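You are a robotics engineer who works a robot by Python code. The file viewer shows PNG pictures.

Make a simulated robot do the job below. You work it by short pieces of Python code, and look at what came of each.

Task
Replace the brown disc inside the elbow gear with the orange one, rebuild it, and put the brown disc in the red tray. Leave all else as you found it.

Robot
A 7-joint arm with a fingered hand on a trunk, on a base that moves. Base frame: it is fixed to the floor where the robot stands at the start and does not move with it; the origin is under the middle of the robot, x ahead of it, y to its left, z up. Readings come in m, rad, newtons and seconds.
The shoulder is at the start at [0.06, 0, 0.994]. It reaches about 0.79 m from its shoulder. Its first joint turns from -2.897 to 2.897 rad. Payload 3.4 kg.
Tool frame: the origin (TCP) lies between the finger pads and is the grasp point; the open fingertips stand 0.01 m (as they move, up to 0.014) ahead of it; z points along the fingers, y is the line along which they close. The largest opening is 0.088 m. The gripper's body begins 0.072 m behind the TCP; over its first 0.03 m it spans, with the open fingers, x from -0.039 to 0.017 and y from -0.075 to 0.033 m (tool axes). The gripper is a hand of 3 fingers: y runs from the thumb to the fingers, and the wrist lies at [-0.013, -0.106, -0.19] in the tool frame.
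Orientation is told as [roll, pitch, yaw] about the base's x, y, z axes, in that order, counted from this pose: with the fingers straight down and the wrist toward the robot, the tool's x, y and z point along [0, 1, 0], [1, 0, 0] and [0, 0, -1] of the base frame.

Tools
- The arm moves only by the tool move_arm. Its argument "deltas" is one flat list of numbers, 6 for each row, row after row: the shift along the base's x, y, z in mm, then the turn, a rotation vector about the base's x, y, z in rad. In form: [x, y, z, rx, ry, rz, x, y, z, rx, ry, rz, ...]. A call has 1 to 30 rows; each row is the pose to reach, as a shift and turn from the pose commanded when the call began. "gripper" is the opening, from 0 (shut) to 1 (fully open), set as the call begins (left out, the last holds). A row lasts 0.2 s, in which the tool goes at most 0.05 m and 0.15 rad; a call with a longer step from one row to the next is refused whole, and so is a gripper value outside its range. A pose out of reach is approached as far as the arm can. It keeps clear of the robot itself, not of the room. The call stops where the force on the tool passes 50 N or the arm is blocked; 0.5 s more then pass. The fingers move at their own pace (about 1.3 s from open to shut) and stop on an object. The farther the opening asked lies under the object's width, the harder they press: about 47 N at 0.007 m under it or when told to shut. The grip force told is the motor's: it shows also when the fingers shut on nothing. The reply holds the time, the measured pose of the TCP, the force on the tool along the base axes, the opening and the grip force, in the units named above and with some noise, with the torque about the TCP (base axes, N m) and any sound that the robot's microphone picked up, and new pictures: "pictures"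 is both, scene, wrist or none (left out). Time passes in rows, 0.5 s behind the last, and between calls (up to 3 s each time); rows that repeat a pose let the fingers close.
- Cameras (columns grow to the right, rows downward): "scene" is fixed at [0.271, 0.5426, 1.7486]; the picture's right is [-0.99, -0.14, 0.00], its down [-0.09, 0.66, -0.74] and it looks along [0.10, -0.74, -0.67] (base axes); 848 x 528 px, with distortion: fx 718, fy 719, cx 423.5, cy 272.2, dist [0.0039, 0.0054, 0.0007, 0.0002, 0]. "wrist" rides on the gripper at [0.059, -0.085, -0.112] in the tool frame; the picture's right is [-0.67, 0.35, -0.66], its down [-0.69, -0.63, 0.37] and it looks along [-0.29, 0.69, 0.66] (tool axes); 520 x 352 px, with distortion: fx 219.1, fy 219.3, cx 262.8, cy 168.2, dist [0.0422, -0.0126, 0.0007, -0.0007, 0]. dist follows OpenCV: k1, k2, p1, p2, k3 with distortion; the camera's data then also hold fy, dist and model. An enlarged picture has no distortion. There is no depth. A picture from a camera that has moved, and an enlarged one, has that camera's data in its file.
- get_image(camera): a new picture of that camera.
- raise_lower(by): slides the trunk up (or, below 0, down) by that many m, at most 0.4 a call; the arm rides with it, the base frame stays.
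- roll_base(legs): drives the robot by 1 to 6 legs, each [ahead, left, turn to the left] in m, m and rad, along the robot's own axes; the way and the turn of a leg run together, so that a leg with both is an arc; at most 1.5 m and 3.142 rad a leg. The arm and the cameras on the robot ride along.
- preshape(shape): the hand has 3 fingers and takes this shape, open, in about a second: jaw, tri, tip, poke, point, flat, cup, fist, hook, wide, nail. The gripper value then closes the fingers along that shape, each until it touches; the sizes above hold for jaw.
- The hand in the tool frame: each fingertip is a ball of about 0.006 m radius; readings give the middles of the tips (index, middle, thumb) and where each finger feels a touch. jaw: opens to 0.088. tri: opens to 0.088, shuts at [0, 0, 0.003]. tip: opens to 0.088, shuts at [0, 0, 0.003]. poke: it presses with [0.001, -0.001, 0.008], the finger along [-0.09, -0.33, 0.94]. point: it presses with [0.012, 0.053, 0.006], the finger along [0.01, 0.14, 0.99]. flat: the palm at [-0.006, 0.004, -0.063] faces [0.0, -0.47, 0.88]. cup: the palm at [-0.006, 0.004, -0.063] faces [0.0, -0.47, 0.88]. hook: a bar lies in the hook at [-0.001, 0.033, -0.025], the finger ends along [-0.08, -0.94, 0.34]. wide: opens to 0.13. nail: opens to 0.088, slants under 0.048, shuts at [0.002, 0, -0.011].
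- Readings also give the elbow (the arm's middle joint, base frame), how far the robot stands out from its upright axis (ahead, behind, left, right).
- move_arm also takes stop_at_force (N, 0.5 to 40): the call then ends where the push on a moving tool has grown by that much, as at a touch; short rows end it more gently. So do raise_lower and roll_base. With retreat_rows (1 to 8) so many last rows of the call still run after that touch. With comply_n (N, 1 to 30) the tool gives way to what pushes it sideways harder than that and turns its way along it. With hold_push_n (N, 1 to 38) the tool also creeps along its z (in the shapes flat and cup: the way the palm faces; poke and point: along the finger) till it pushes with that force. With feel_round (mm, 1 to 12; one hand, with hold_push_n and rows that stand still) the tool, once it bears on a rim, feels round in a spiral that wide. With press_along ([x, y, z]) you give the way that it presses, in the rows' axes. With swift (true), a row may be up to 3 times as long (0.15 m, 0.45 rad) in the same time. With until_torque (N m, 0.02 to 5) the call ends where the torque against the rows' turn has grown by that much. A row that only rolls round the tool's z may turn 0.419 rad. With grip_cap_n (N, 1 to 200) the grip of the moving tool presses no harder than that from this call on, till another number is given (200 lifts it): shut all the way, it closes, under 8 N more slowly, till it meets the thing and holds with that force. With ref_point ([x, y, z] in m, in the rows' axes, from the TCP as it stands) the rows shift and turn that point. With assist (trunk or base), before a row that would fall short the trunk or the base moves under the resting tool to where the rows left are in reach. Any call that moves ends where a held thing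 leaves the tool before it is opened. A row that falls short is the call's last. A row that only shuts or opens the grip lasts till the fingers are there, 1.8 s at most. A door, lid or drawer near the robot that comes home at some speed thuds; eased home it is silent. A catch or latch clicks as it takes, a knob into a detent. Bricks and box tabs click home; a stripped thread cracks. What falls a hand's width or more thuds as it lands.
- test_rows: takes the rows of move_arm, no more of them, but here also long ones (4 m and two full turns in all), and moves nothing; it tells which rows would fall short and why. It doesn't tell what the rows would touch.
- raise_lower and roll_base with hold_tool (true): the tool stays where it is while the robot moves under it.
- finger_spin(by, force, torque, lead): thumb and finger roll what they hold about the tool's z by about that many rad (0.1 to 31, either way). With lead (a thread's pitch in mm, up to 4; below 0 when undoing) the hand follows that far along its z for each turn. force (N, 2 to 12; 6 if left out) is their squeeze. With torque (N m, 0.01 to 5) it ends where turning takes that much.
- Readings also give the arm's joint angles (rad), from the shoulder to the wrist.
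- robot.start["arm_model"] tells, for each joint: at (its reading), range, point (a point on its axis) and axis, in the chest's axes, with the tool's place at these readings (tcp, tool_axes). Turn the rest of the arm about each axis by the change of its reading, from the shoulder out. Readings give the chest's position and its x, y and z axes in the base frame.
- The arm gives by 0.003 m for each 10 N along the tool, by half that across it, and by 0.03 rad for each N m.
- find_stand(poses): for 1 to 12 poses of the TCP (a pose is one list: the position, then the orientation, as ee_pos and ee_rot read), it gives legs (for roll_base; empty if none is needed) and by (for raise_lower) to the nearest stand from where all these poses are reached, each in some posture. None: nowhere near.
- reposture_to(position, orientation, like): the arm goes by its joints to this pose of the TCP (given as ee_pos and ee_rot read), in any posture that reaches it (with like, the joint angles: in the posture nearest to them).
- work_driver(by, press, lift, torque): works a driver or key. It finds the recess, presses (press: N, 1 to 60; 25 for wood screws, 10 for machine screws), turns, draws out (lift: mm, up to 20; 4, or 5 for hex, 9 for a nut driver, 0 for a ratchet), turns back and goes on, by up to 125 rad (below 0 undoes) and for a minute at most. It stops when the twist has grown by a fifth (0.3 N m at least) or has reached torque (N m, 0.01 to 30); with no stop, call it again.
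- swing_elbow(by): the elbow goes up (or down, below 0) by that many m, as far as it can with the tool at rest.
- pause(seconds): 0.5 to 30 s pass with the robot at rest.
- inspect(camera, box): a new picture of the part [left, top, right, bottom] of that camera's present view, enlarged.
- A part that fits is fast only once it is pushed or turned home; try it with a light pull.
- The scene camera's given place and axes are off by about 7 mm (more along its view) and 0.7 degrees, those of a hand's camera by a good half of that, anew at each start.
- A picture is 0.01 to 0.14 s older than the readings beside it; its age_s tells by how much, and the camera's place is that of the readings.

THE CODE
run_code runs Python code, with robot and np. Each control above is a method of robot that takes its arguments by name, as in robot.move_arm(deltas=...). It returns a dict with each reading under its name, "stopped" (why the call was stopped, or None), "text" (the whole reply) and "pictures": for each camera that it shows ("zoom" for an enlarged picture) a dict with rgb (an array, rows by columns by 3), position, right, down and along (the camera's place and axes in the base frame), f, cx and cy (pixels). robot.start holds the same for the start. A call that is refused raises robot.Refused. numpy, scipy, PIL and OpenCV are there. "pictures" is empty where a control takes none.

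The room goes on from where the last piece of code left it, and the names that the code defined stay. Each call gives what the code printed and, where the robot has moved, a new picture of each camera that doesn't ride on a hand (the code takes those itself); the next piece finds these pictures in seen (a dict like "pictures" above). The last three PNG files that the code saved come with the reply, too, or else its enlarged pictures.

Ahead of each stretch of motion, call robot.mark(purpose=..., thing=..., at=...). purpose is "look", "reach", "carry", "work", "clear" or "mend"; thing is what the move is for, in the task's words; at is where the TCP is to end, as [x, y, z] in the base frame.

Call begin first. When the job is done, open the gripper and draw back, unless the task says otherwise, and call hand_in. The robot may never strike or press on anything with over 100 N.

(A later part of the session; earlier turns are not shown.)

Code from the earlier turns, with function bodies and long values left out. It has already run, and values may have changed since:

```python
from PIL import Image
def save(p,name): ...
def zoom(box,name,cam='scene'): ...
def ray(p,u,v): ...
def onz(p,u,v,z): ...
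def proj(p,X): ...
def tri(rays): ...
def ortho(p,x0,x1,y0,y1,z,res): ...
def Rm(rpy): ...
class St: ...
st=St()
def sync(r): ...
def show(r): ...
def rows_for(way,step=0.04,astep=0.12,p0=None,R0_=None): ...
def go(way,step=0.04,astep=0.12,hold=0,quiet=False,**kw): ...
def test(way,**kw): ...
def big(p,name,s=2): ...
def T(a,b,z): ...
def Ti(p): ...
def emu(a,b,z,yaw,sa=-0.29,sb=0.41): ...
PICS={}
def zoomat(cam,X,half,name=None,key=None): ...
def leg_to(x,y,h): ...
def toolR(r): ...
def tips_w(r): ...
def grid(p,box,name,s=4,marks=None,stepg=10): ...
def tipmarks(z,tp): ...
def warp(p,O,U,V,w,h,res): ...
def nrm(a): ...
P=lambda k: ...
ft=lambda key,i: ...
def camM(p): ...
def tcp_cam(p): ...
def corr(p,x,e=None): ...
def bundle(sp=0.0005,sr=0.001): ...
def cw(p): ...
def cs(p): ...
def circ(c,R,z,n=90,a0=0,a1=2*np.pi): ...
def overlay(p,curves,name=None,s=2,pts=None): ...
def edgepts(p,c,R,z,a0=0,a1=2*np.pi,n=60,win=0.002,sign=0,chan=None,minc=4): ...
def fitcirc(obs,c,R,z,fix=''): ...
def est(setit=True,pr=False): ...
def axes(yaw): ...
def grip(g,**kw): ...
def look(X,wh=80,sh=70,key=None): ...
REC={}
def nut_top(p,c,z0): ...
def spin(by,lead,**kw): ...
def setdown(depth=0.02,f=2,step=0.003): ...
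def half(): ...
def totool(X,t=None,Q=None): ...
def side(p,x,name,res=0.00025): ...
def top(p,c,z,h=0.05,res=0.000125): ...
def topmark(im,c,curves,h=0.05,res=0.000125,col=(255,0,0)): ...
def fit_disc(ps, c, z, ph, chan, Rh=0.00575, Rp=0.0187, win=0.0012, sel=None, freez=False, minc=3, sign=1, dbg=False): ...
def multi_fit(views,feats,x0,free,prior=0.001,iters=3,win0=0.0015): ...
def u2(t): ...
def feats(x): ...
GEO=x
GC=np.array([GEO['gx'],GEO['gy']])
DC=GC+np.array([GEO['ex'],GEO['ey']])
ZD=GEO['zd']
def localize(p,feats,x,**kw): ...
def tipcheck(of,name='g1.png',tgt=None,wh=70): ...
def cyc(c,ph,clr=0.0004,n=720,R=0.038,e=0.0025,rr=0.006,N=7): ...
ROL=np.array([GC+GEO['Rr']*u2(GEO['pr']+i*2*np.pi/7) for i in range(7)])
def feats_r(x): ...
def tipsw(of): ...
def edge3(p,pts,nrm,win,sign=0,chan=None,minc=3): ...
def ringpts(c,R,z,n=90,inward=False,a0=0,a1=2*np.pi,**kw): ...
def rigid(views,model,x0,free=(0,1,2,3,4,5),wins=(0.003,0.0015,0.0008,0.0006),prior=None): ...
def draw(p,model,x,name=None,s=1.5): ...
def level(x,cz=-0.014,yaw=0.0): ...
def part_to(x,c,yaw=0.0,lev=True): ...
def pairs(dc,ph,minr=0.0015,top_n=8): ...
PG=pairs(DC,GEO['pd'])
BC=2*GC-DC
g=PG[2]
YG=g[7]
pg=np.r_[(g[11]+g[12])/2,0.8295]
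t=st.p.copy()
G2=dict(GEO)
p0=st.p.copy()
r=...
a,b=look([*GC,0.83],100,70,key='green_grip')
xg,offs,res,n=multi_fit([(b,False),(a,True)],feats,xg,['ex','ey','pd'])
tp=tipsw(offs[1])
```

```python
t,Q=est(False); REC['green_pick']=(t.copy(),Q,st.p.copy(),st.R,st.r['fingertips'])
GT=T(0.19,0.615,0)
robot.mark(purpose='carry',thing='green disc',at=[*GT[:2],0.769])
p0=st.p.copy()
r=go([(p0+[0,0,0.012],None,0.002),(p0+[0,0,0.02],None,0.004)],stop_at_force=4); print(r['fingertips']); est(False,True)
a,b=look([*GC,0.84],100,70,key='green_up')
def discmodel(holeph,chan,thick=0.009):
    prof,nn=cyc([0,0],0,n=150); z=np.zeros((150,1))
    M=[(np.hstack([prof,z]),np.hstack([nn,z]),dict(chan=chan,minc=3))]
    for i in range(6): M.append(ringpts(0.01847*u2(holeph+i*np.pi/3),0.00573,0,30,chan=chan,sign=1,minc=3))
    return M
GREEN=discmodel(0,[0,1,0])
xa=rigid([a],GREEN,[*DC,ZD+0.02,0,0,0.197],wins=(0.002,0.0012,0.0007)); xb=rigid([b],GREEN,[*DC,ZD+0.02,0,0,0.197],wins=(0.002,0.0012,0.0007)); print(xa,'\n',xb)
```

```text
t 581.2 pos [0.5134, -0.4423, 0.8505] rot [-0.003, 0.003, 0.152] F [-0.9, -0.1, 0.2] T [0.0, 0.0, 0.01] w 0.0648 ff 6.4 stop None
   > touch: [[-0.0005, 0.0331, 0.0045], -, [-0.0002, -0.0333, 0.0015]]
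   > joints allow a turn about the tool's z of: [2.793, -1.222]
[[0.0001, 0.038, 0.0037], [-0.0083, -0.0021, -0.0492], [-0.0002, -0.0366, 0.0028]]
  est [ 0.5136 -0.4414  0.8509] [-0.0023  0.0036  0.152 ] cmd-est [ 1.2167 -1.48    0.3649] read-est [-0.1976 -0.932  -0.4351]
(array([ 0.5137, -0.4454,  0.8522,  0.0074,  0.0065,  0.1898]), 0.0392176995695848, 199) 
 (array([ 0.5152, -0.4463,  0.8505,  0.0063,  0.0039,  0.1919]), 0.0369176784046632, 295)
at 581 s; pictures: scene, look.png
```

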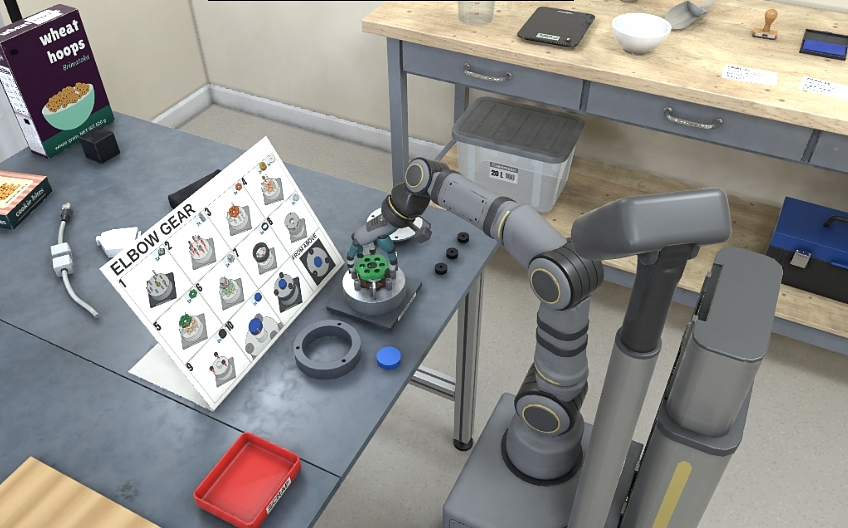

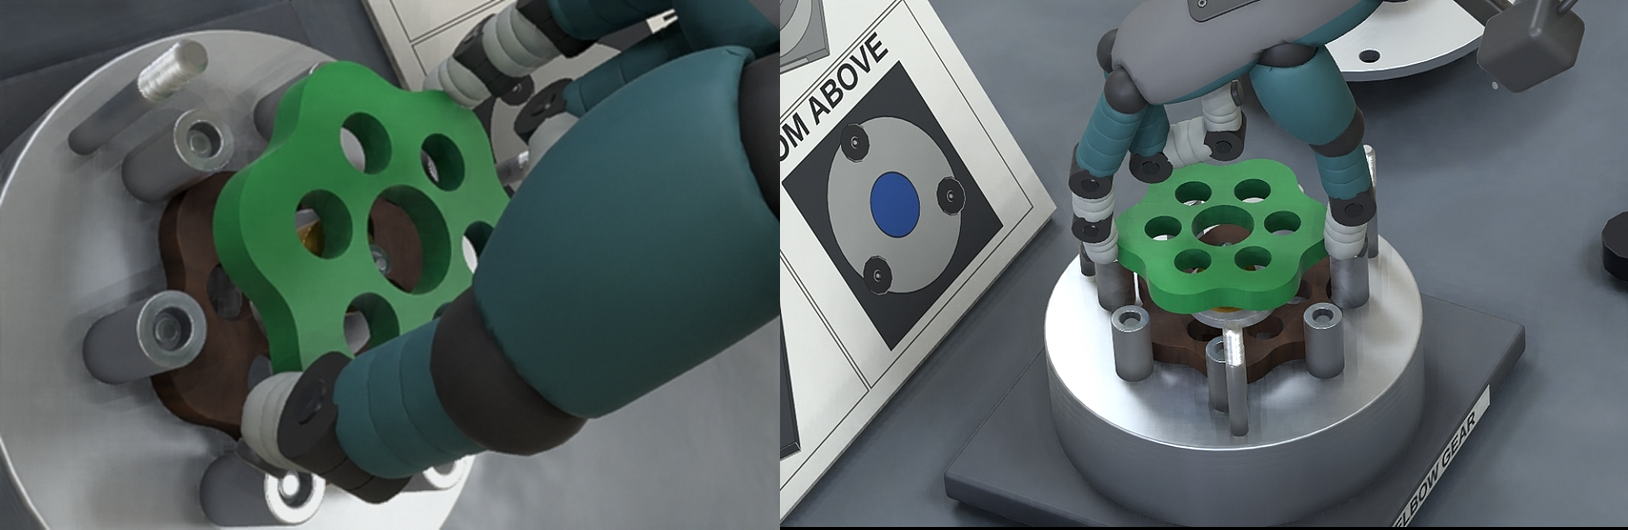

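```python
ZT=0.760
p1=st.p.copy(); tg=np.r_[GT[:2],ZT+0.009]
r=go([(p1+[0,0,0.024],None,0.012),(np.r_[p1[:2]*0.8+tg[:2]*0.2,0.878],None,0.03),(np.r_[p1[:2]*0.15+tg[:2]*0.85,0.85],None,0.035),(tg+[0,0,0.05],None,0.03),(tg+[0,0,0.008],None,0.02)]); est(False,True)
t,Q,r=setdown(0.014,f=2,step=0.002); REC['green_put']=(t.copy(),Q,r['fingertips'])
a,b=look(t,100,70,key='green_down')
xb=rigid([b],GREEN,[*(t[:2]+[0,-0.004]),ZT+0.0105,0,0,0.19],wins=(0.003,0.002,0.0012,0.0007)); print(xb)
z=cs(zoomat('scene',[*GC,0.82],70,'g1.png')); PICS['s_open3']=z
```

```text
t 584.6 pos [0.6398, -0.1824, 0.776] rot [-0.003, 0.004, 0.152] F [0.6, 0.8, -0.2] T [0.02, -0.02, 0.02] w 0.0647 ff 5.9 stop None
   > touch: [[-0.0017, 0.0339, 0.0043], -, [-0.0008, -0.0326, 0.0026]]
   > joints allow a turn about the tool's z of: [2.094, -1.92]
  est [ 0.6394 -0.1831  0.7759] [-0.0031  0.0048  0.151 ] cmd-est [-0.021   2.2129  1.1277] read-est [0.3736 0.6597 0.1277]
t 586.2 pos [0.6399, -0.1814, 0.7696] rot [-0.003, 0.003, 0.152] F [0.1, 0.2, 0.2] T [-0.01, -0.01, -0.02] w 0.065 ff 5.6 stop stopped in row 6: the force on the tool changed by as much as was asked; the commanded pose now lies on the row's line, as far along as the tool got
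   > touch: [[-0.0003, 0.0341, 0.0035], -, [-0.0012, -0.0338, 0.0025]]
   > joints allow a turn about the tool's z of: [2.094, -1.92]
   > stopped in row 6: the force on the tool changed by as much as was asked; the commanded pose now lies on the row's line, as far along as the tool got
  est [ 0.64   -0.1816  0.7707] [-0.0037  0.004   0.152 ] cmd-est [-0.075   0.2217 -1.0792] read-est [-0.075   0.2217 -1.0792]
(array([ 0.6396, -0.1851,  0.7703,  0.0128,  0.0061,  0.1877]), 0.034638309430373715, 274)
at 586 s; pictures: scene, look.png, g1.png
```

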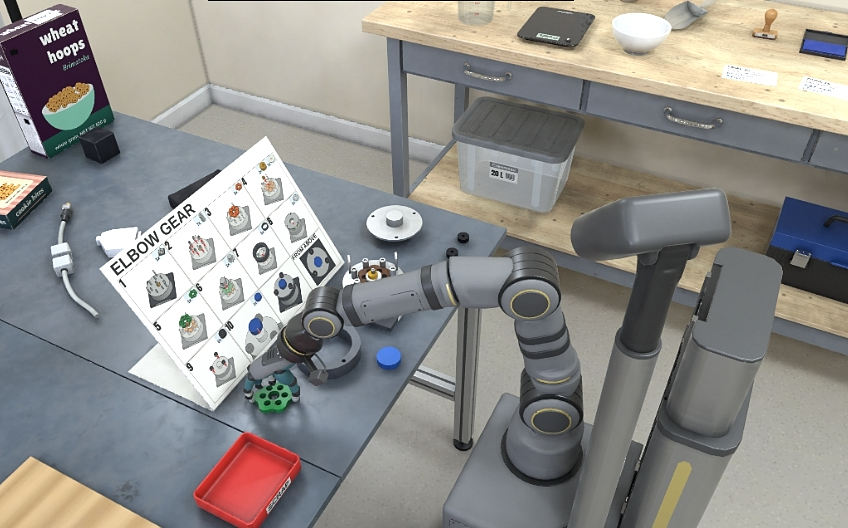

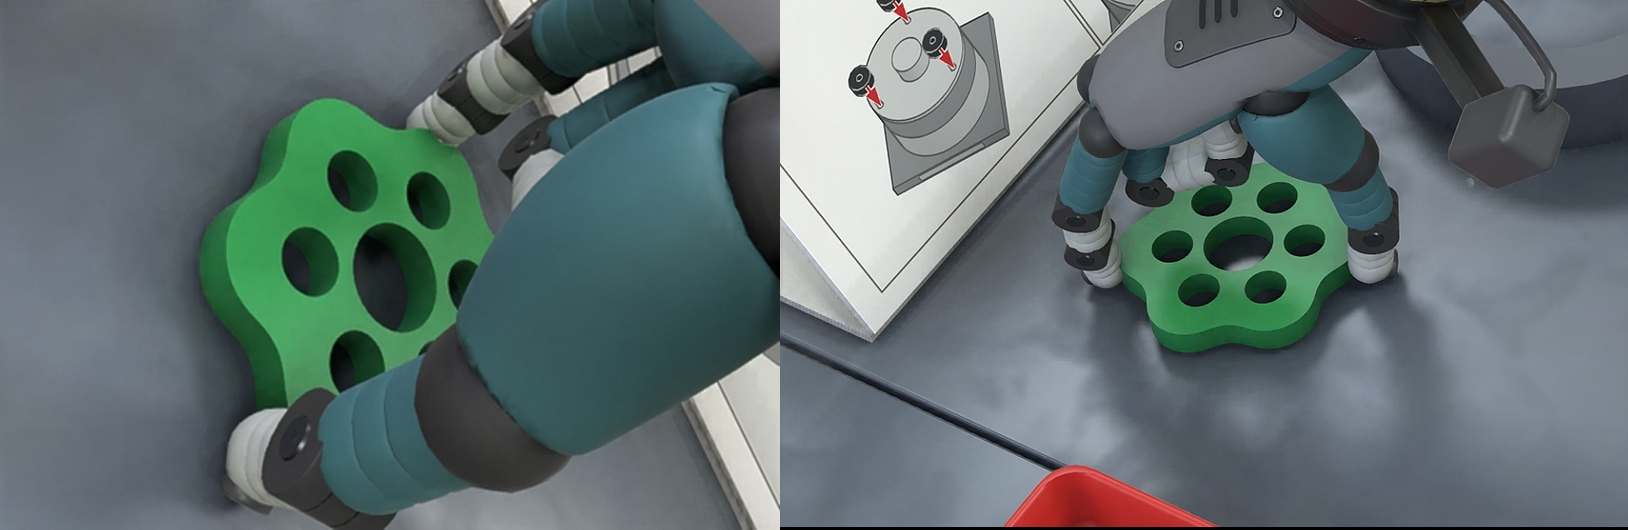

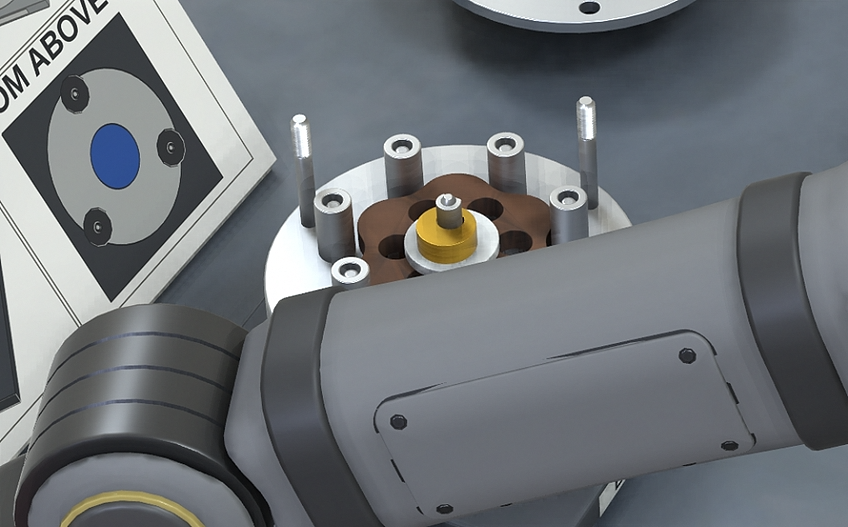

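```python
robot.mark(purpose='clear',thing='green disc',at=list(t+[0,0,0.1]))
grip(0.88)
a,b=look(t,100,70,key='green_free')
t=st.p.copy(); YC2=0.157; pc=np.r_[DC,0.8325]
robot.mark(purpose='reach',thing='brass cam',at=list(pc))
r=go([(t+[0,0,0.025],YC2,0.0125),(t+[-0.005,-0.015,0.085],YC2)],quiet=True)
r=go([(np.r_[(t[:2]+2*pc[:2])/3,0.885],YC2),(pc+[0,0,0.045],YC2),(pc+[0,0,0.018],YC2,0.014)],gripper=0.33); print(r['fingertips']); est(False,True)
a,b=look([*GC,0.83],80,70,key='cam_pre'); big(a,'g1.png',2.5)
z=cs(zoomat('scene',REC['green_put'][0],70,'g2.png')); PICS['s_green']=z
```

```text
t 587.6 pos [0.64, -0.1814, 0.7698] rot [-0.003, 0.004, 0.152] F [-0.6, 0.2, -0.3] T [0.01, -0.03, -0.02] w 0.0772 ff 0.0 stop None
   > mean force: [0.09, -0.04, -0.11]
   > joints allow a turn about the tool's z of: [2.094, -1.92]
   tips [[0.0005, 0.0438, 0.0036], [-0.0081, -0.0031, -0.041], [-0.0006, -0.0454, 0.0032]]
t 591.5 pos [0.5143, -0.4453, 0.8494] rot [0.006, -0.006, 0.163] F [0.7, 0.4, -0.1] T [0.0, -0.02, -0.04] w 0.0295 ff 0.0 stop None
   > joints allow a turn about the tool's z of: [2.793, -1.222]
[[-0.0001, 0.0195, 0.0026], [-0.007, -0.003, -0.0397], [-0.0001, -0.0208, 0.002]]
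  est [ 0.5138 -0.4442  0.8499] [ 0.0061 -0.0047  0.1601] cmd-est [ 1.2483 -0.9448  0.5546] read-est [ 0.4654 -1.0683 -0.5454]
at 591 s; pictures: scene, look.png, g1.png, g2.png
```

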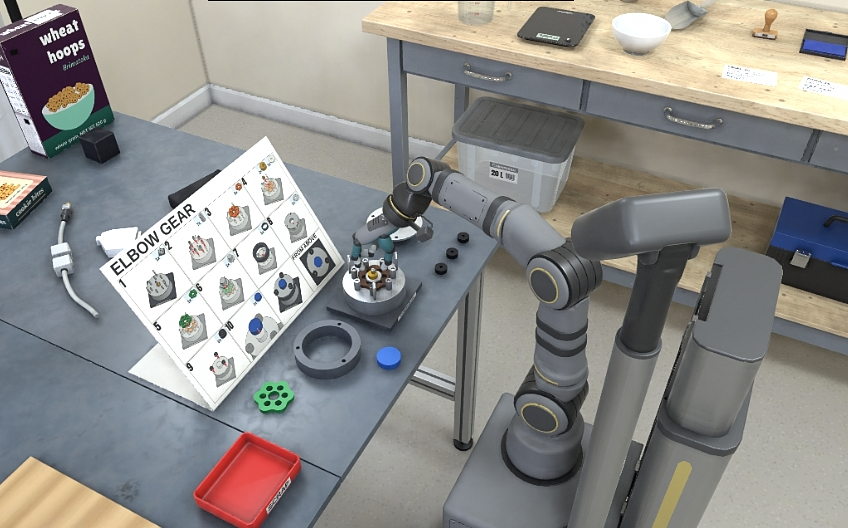

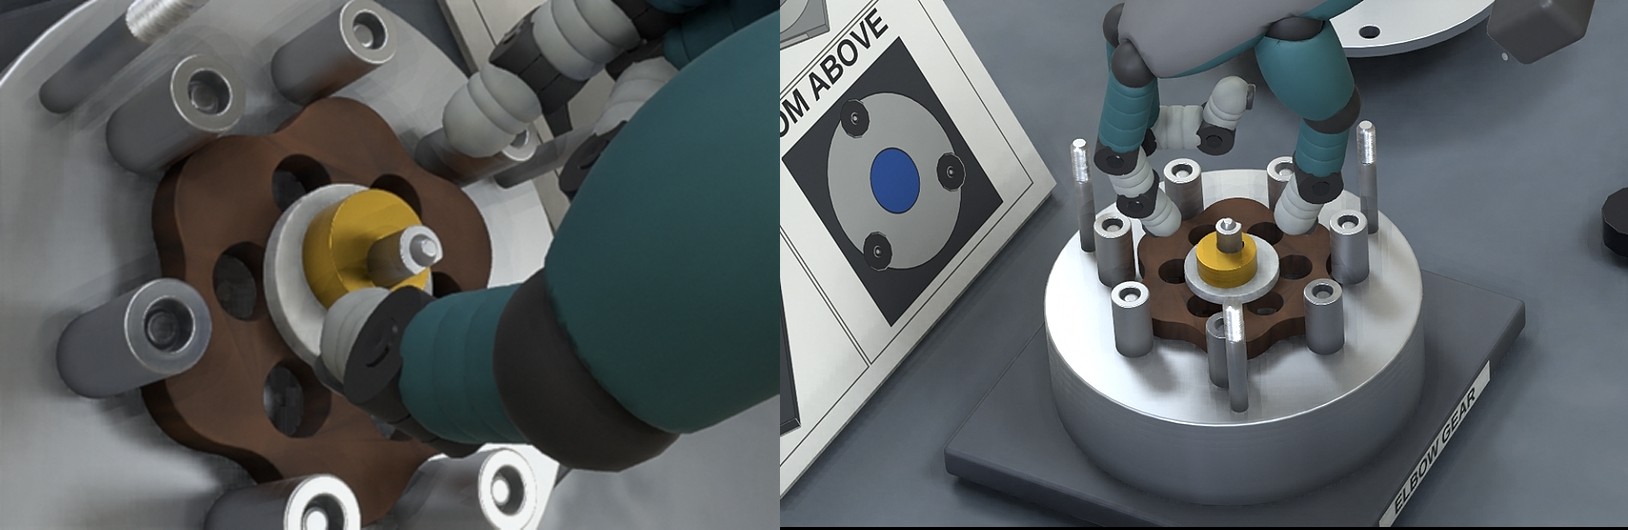

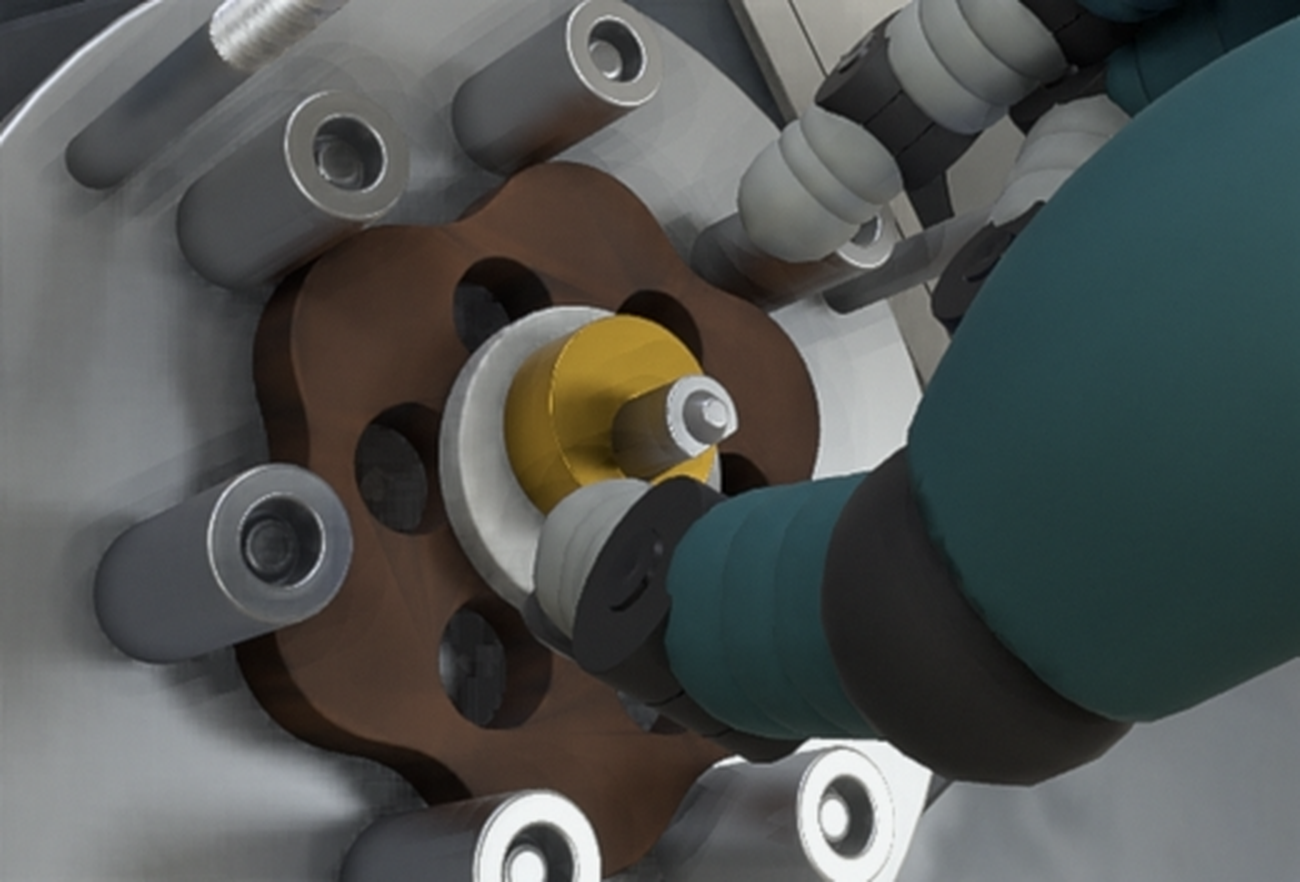

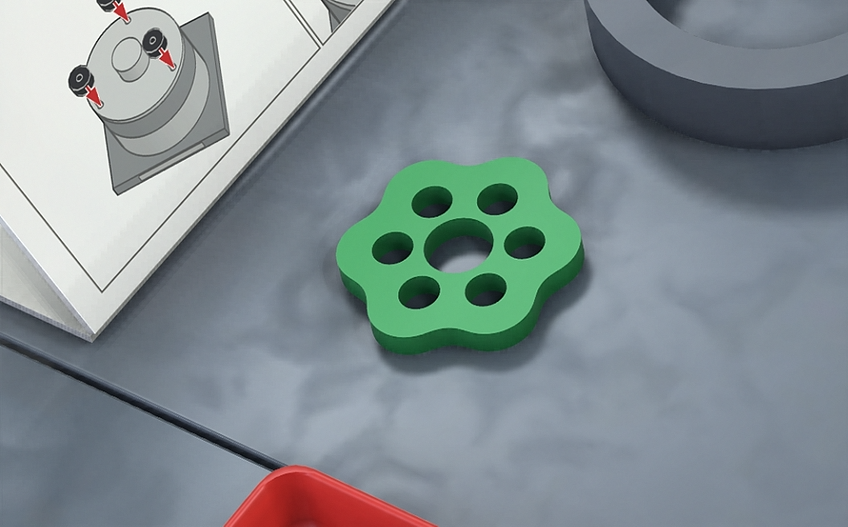

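```python
a,b,_=PICS['cam_pre']
def rollers(x): return feats(x)[:7]
def locw(a,extra=None):
    of,res,n=localize(a,rollers if extra is None else extra,GEO); q=dict(a); q['position']=a['position']+of; return q,of,res,n
aq,of,res,n=locw(a); print(of*1000,res,n)
LOW=discmodel(np.pi/6,[1,0,0]); 
BR=[(LOW[0][0],LOW[0][1],dict(chan=[1,-0.5,-0.5],minc=1.5,sign=-1))]+[(m_[0],m_[1],dict(chan=[1,0,0],sign=1,minc=2)) for m_ in LOW[1:]]
xbr=rigid([b,aq],BR,[*BC,0.820,0,0,GEO['pd']+np.pi/6],free=(0,1,2,5),wins=(0.0015,0.001,0.0007)); print('brown',xbr,xbr[0][:2]-GC)
YEL=[0.5,0.5,-1]
def circfit(views,c,R,z,fix='',wins=(0.0015,0.001,0.0006),**kw):
    x=[*c[:2],R,z]
    for w in wins:
        x,res,n=fitcirc([(p,edgepts(p,x[:2],x[2],x[3],win=w,**kw)) for p in views],x[:2] if 'c' not in fix else c,x[2] if 'R' not in fix else R,x[3] if 'z' not in fix else z,fix=fix)
    return x,res,n
xc=circfit([b,aq],DC,0.0095,0.8312,sign=-1,chan=[0.5,0.5,0],minc=3); print('cam top',xc,xc[0][:2]-GC)
xw=circfit([b,aq],GC,0.015,0.823,sign=-1,chan=[0,0,1],minc=3); print('washer top',xw,xw[0][:2]-GC)
xs=circfit([b,aq],GC,0.004,0.838,sign=-1,chan=[0,0,1],minc=3,wins=(0.001,0.0006)); print('shaft top',xs,xs[0][:2]-GC)
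cur=[circ(xc[0],xc[0][2],xc[0][3],50),circ(xw[0],xw[0][2],xw[0][3],70),circ(xw[0],xw[0][2],xbr[0][2],70),circ(xs[0],xs[0][2],xs[0][3],20),np.c_[cyc(xbr[0][:2],xbr[0][5],n=150)[0],np.full(150,xbr[0][2])],np.c_[cyc(xbr[0][:2],xbr[0][5],n=150)[0],np.full(150,0.811)]]
A=overlay(b,cur,None,3.5)[620:1320,1130:2030]; B=overlay(aq,cur,None,2)[:700,:900]; Image.fromarray(np.hstack([A,B])).save('g1.png')
```

```text
[ 0.2473  1.1643 -1.3473] 0.0691256801322749 [104]
brown (array([ 0.5138, -0.4501,  0.8186,  0.    ,  0.    ,  0.7051]), 0.16050528141984752, 412) [-0.0006 -0.0025]
cam top (array([ 0.5151, -0.4454,  0.0095,  0.8311]), 0.06666164159625526, 86) [0.0007 0.0022]
washer top (array([ 0.5143, -0.4477,  0.0149,  0.823 ]), 0.0726898653744968, 84) [-0.0001 -0.0001]
shaft top (array([ 0.5144, -0.4475,  0.0039,  0.8392]), 0.07191800604512819, 112) [0.     0.0001]
at 591 s; pictures: g1.png
```

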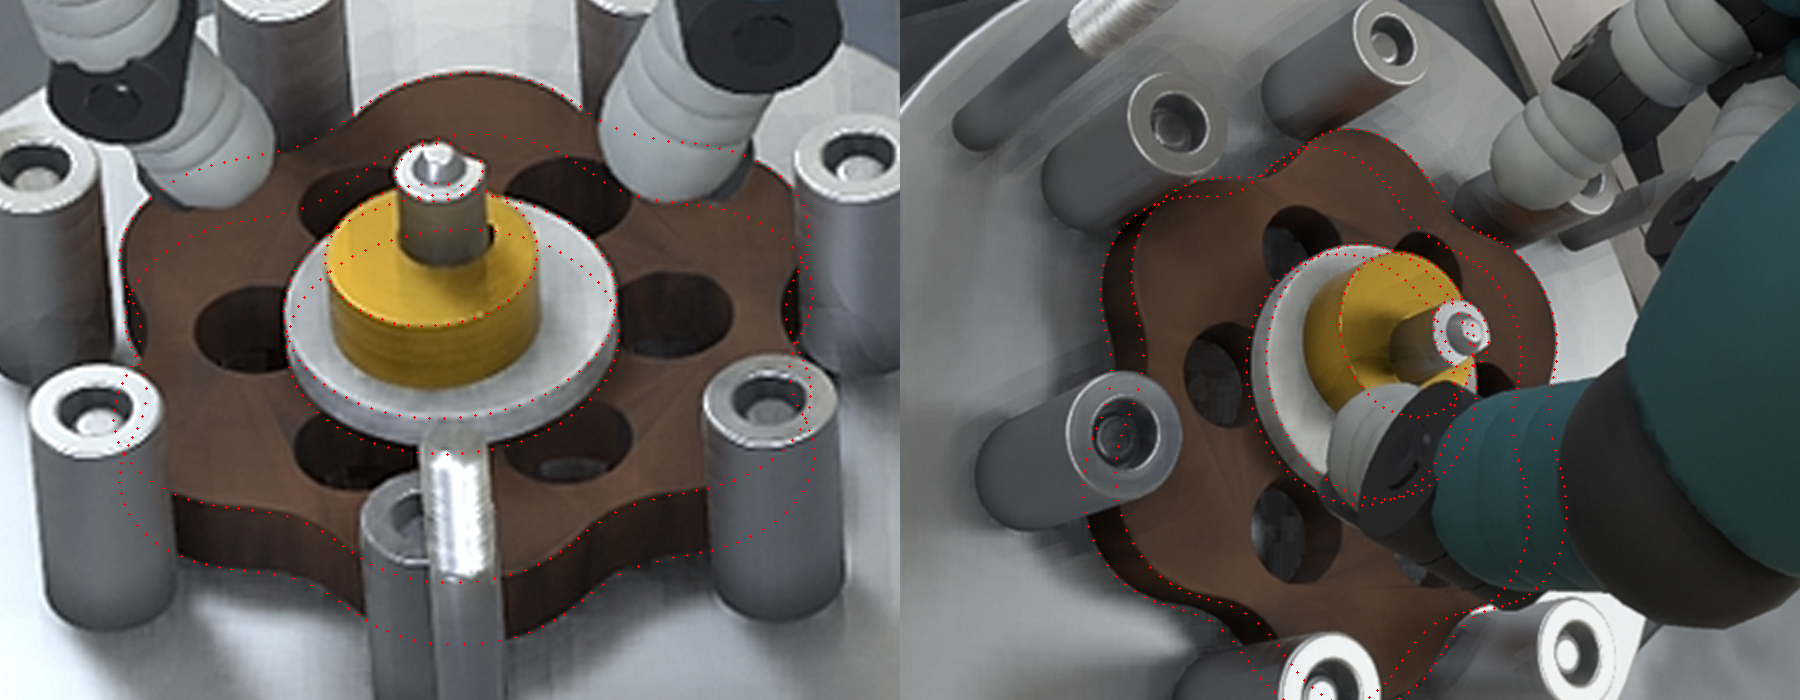

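```python
BROWN=xbr[0].copy(); CAMC=xc[0][:2].copy()
p0=st.p.copy()
r=go([(p0+[0.0012,-0.0013,-0.008],None,0.008),(p0+[0.0012,-0.0013,-0.0168],None,0.003)],stop_at_force=2.5); est(False,True)
a,b=look([*GC,0.83],80,70,key='cam_at'); aq,of,res,n=locw(a); print(of*1000,res,n)
tp=tipcheck(of); print(tp[[0,2],:2]-CAMC,tp[[0,2],2],(tp[0]+tp[2])[:2]/2-CAMC)
```

```text
t 593.0 pos [0.5138, -0.4461, 0.8328] rot [0.006, -0.004, 0.163] F [-0.2, -0.4, 0.6] T [-0.02, 0.0, -0.01] w 0.0295 ff 0.0 stop None
   > joints allow a turn about the tool's z of: [2.793, -1.396]
  est [ 0.514  -0.4444  0.832 ] [ 0.0056 -0.0043  0.1596] cmd-est [ 2.3134 -2.1249  1.662 ] read-est [-0.1695 -1.7484  0.762 ]
[ 1.4284 -0.1061 -0.5881] 0.06586973313215619 [95]
[[ 0.0196  0.004 ]
 [-0.0202 -0.0024]] [0.8289 0.8294] [-0.0003  0.0008]
at 593 s; pictures: scene, look.png, g1.png
```

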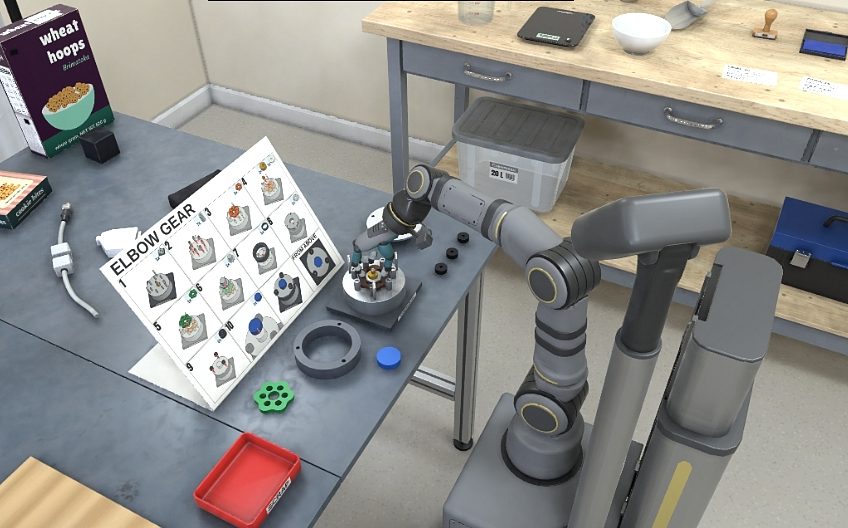

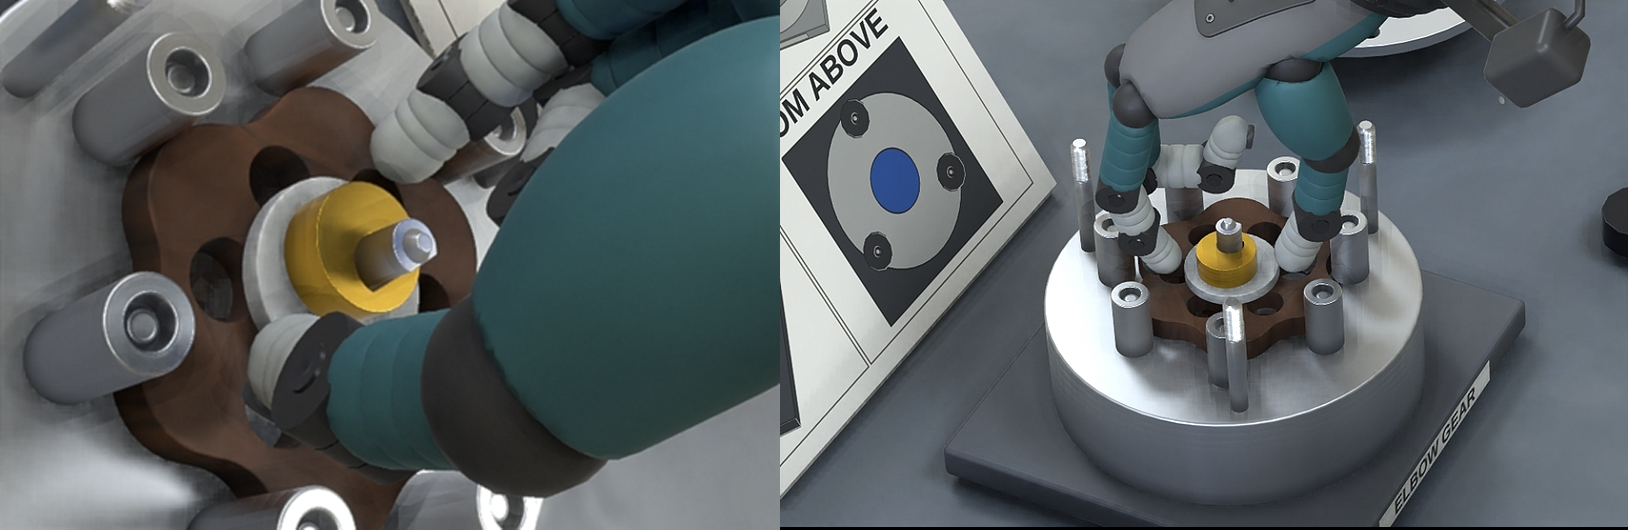

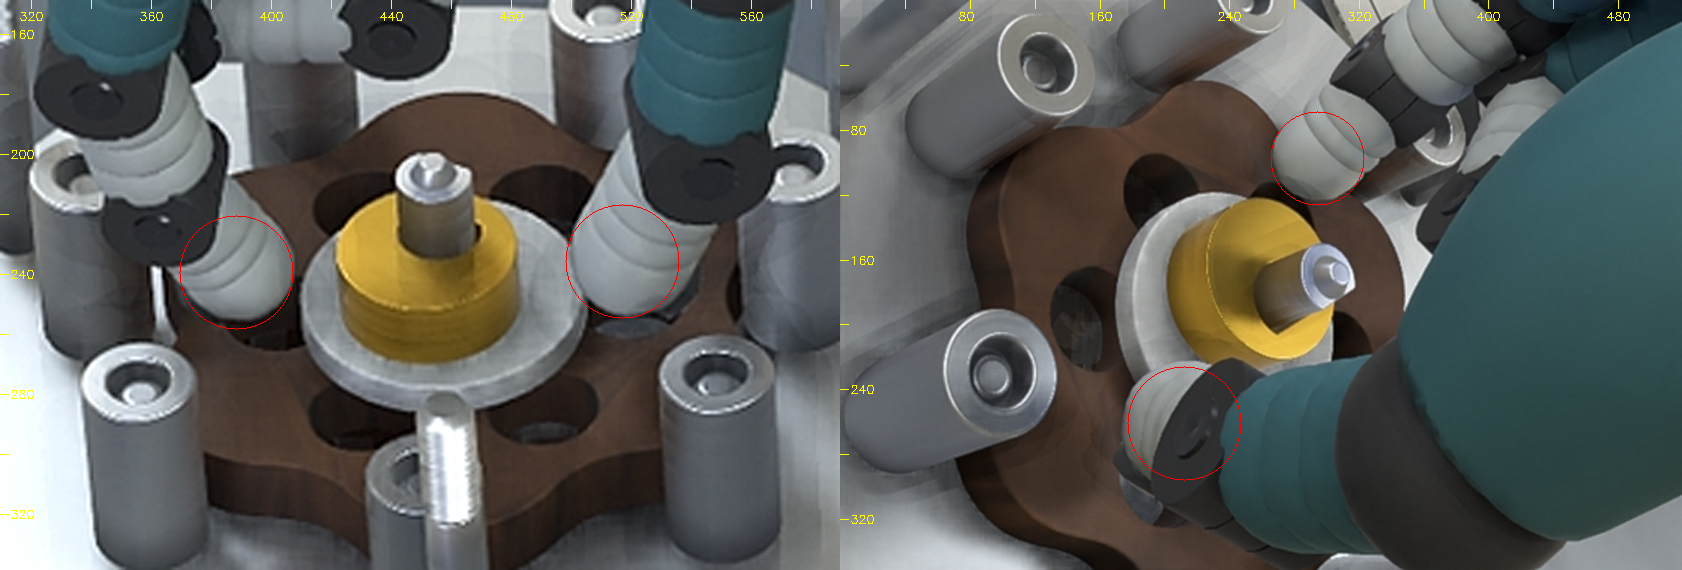

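```python
p0=st.p.copy()
r=go([(p0+[0,-0.0005,-0.0007],None)],hold=3,gripper=0.0,grip_cap_n=3.5); print(r['fingertips']); t,Q=est(False,True); REC['cam_pick']=(t.copy(),Q,st.p.copy(),st.R,r['fingertips'])
a,b=look([*GC,0.83],60,70,key='cam_grip')
CT=T(0.085,0.545,0)
robot.mark(purpose='carry',thing='brass cam',at=[*CT[:2],0.769])
p0=st.p.copy()
r=go([(p0+[0,0,0.012],None,0.002),(p0+[0,0,0.024],None,0.004)],stop_at_force=3); print(r['fingertips']); est(False,True)
a,b=look([*GC,0.845],60,70,key='cam_up')
```

```text
t 594.7 pos [0.515, -0.4466, 0.8318] rot [0.006, -0.004, 0.163] F [0.1, 1.3, 1.3] T [0.0, 0.03, 0.01] w 0.0163 ff 3.1 stop None
   > mean force: [0.59, 0.29, 0.18]
   > touch: [[0.0002, 0.0089, 0.0029], -, [0.0003, -0.0091, 0.0022]]
   > joints allow a turn about the tool's z of: [2.793, -1.396]
[[0.0009, 0.0129, 0.0031], [-0.0072, -0.0035, -0.0455], [0.0004, -0.0141, 0.0021]]
  est [ 0.5156 -0.4446  0.833 ] [ 0.0056 -0.0045  0.1606] cmd-est [ 0.6394 -2.3385  0.0447] read-est [-0.6435 -1.9619 -1.1553]
t 597.0 pos [0.5166, -0.447, 0.8566] rot [0.006, -0.004, 0.163] F [0.1, -0.3, -0.2] T [-0.03, -0.01, 0.01] w 0.0154 ff 3.7 stop None
   > touch: [[0.0, 0.0086, 0.003], -, [0.0017, -0.0098, 0.0017]]
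   > joints allow a turn about the tool's z of: [2.618, -1.222]
[[0.0009, 0.0129, 0.0031], [-0.0072, -0.0035, -0.0455], [0.0014, -0.0144, 0.0022]]
  est [ 0.516  -0.4446  0.8568] [ 0.0071 -0.0035  0.1613] cmd-est [ 0.2485 -2.3528  0.2197] read-est [ 0.5656 -2.3763 -0.1803]
at 597 s; pictures: scene, look.png
```

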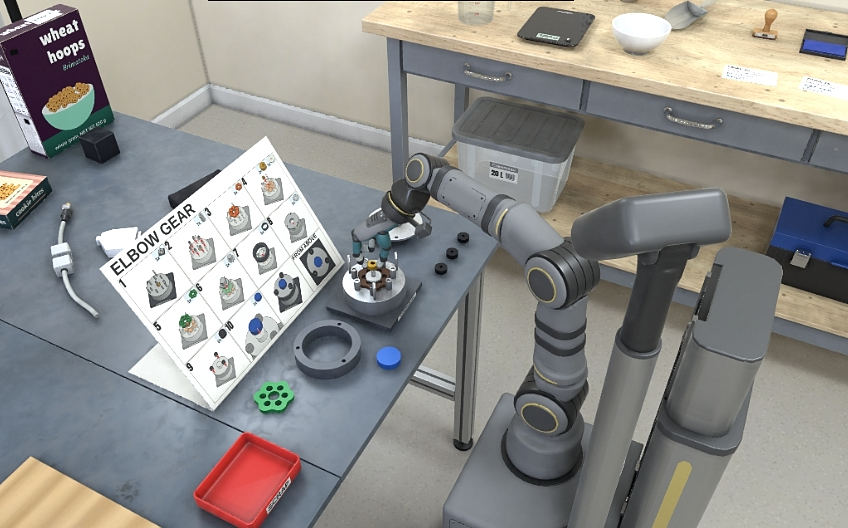

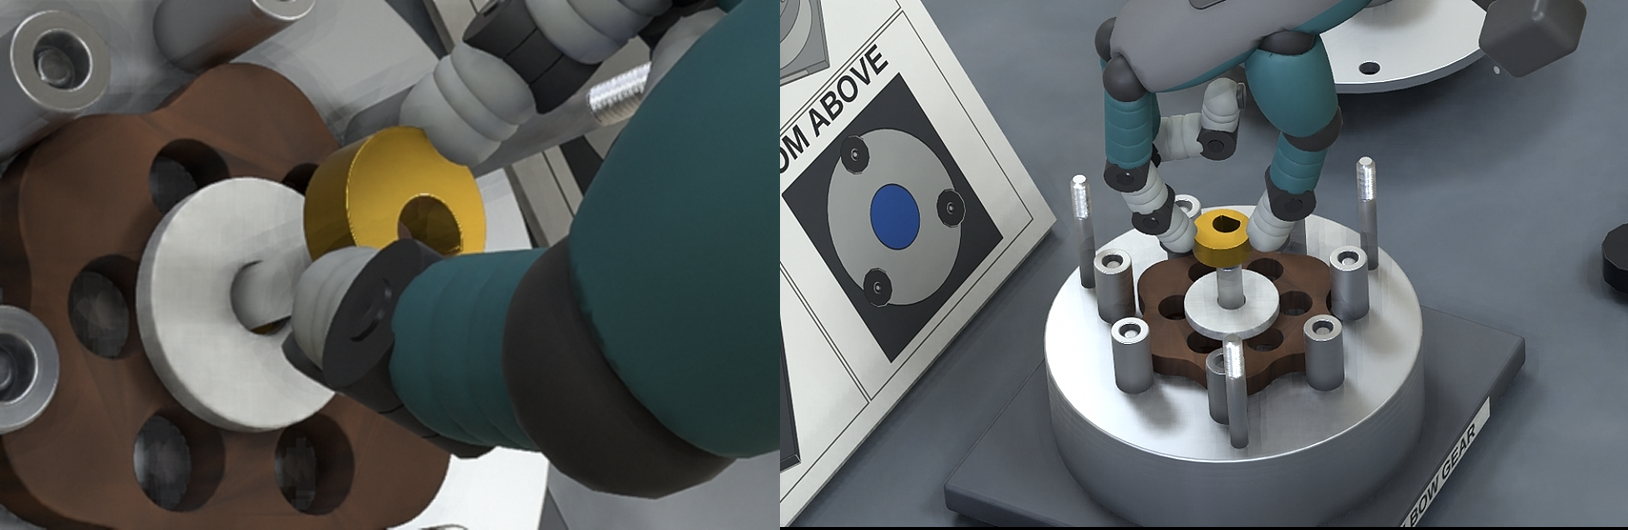

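```python
p1=st.p.copy(); tg=np.r_[CT[:2],ZT+0.009]
r=go([(p1+[0,0,0.02],None,0.02),(np.r_[p1[:2]*0.75+tg[:2]*0.25,0.878],None,0.035),(np.r_[p1[:2]*0.15+tg[:2]*0.85,0.845],None,0.04),(tg+[0,0,0.045],None,0.03),(tg+[0,0,0.008],None,0.02)]); est(False,True)
t,Q,r=setdown(0.014,f=2,step=0.002); REC['cam_put']=(t.copy(),Q,r['fingertips'])
a,b=look(t,50,70,key='cam_down')
```

```text
t 599.9 pos [0.5168, -0.2115, 0.7761] rot [0.006, -0.004, 0.163] F [1.4, -0.2, -0.8] T [0.0, -0.02, 0.01] w 0.0154 ff 4.0 stop None
   > touch: [[-0.0001, 0.0087, 0.0035], -, [0.0007, -0.0097, 0.0025]]
   > joints allow a turn about the tool's z of: [1.047, -2.967]
  est [ 0.5174 -0.2123  0.7773] [ 0.004  -0.0043  0.1607] cmd-est [ 0.1069 -1.3454 -0.3262] read-est [-0.645   0.815  -1.2262]
t 601.5 pos [0.5157, -0.2131, 0.7704] rot [0.006, -0.004, 0.163] F [1.3, 0.7, 0.9] T [-0.02, 0.0, -0.01] w 0.0153 ff 3.5 stop stopped in row 5: the force on the tool changed by as much as was asked; the commanded pose now lies on the row's line, as far along as the tool got
   > touch: [[0.0011, 0.0102, 0.0037], -, [0.0008, -0.0104, 0.003]]
   > joints allow a turn about the tool's z of: [0.873, -2.967]
   > stopped in row 5: the force on the tool changed by as much as was asked; the commanded pose now lies on the row's line, as far along as the tool got
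  est [ 0.5159 -0.2121  0.7712] [ 0.0046 -0.0058  0.1605] cmd-est [-0.1973 -0.951  -0.828 ] read-est [-0.1973 -0.951  -0.828 ]
at 601 s; pictures: scene, look.png
```

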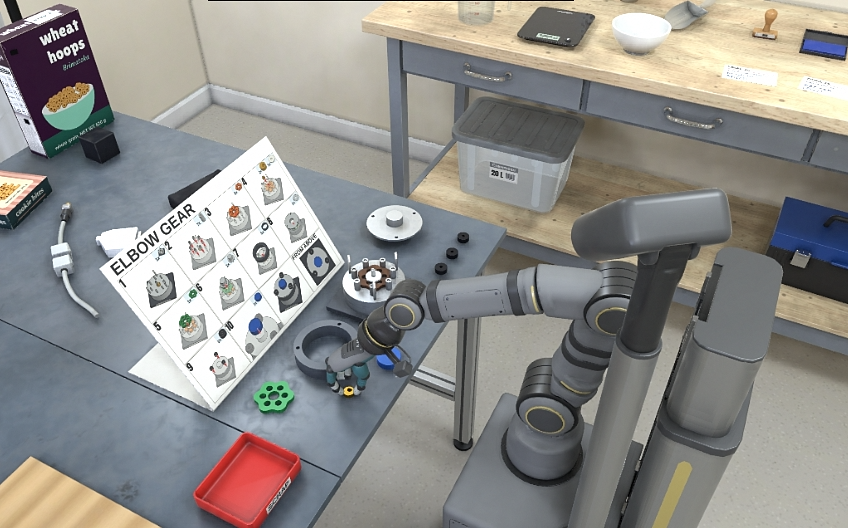

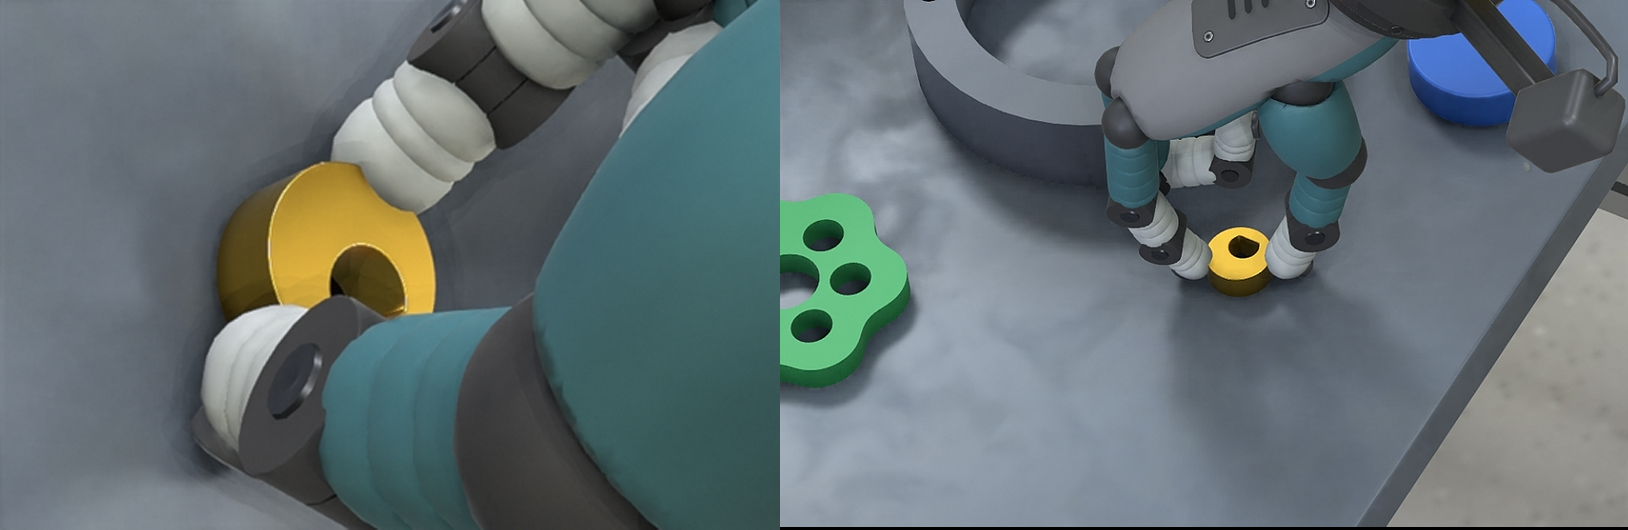

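```python
robot.mark(purpose='clear',thing='brass cam',at=list(t+[0,0,0.1]))
grip(0.33)
a,b=look(t,50,70,key='cam_free')
YB=0.152; tx,ty=axes(YB)
prof,nn=cyc(BROWN[:2],BROWN[5]); balls=prof+0.0062*nn
lat=(balls-GC)@tx[:2]; al=(balls-GC)@ty[:2]
OFFB=0.0074
i1=np.argmin(np.abs(lat-OFFB)+(al<0)); i2=np.argmin(np.abs(lat-OFFB)+(al>0))
for i in (i1,i2): print(balls[i]-GC,al[i],np.arctan2(nn[i,1],nn[i,0]),np.sort(np.linalg.norm(ROL-balls[i],axis=1))[:2]-0.0122)
MB=(balls[i1]+balls[i2])/2; pb=np.r_[MB,0.8205]+0.0005*ty; print(pb)
t=st.p.copy()
robot.mark(purpose='reach',thing='brown disc',at=list(pb))
r=go([(t+[0,0,0.025],YB,0.0125),(t+[0,-0.015,0.085],YB)],quiet=True)
r=go([(np.r_[(t[:2]+2*pb[:2])/3,0.885],YB),(pb+[0,0,0.052],YB),(pb+[0,0,0.025],YB,0.01)],gripper=0.82); print(r['fingertips']); est(False,True)
a,b=look([*GC,0.83],100,70,key='brown_pre'); aq,of,res,n=locw(a); print(of*1000,res,n)
tp=tipsw(of); print(tp[[0,2],:2]-GC,tp[[0,2],2],(tp[0]+tp[2])[:2]/2-MB)
z=cs(zoomat('scene',REC['cam_put'][0],70)); PICS['s_cam']=z
```

```text
t 603.1 pos [0.5156, -0.2133, 0.7704] rot [0.006, -0.004, 0.163] F [-0.5, 0.0, 2.0] T [0.0, 0.03, 0.04] w 0.0312 ff 3.4 stop None
   > mean force: [0.02, -0.09, 0.84]
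   > touch: [-, -, [0.0031, -0.0243, 0.0099]]
   > joints allow a turn about the tool's z of: [0.873, -2.967]
   tips [[-0.0005, 0.021, 0.0032], [-0.0071, -0.0025, -0.0392], [-0.0001, -0.0211, 0.003]]
[0.0345 0.0126] 0.03604555958771447 0.06824498386653507 [0.0035 0.0054]
[-0.0394  0.0015] -0.03873932598841928 -2.973217479669165 [0.0038 0.0064]
[ 0.5125 -0.4405  0.8205]
t 606.2 pos [0.5132, -0.4396, 0.8457] rot [-0.001, 0.002, 0.153] F [0.2, 0.1, -0.1] T [0.01, 0.0, -0.04] w 0.0735 ff 0.0 stop None
   > joints allow a turn about the tool's z of: [2.793, -1.396]
[[0.0001, 0.0416, 0.003], [-0.0066, -0.0041, -0.0395], [0.0001, -0.0425, 0.0026]]
  est [ 0.5135 -0.439   0.846 ] [-0.0006  0.0006  0.1523] cmd-est [-1.0485 -1.4754 -0.4832] read-est [-0.3062 -0.5953 -0.2832]
[ 0.2676 -0.2567 -1.3189] 0.09914907229226742 [114]
[[ 0.0405  0.0147]
 [-0.0427  0.002 ]] [0.8416 0.8421] [0.0013 0.0013]
at 606 s; pictures: scene, look.png
```

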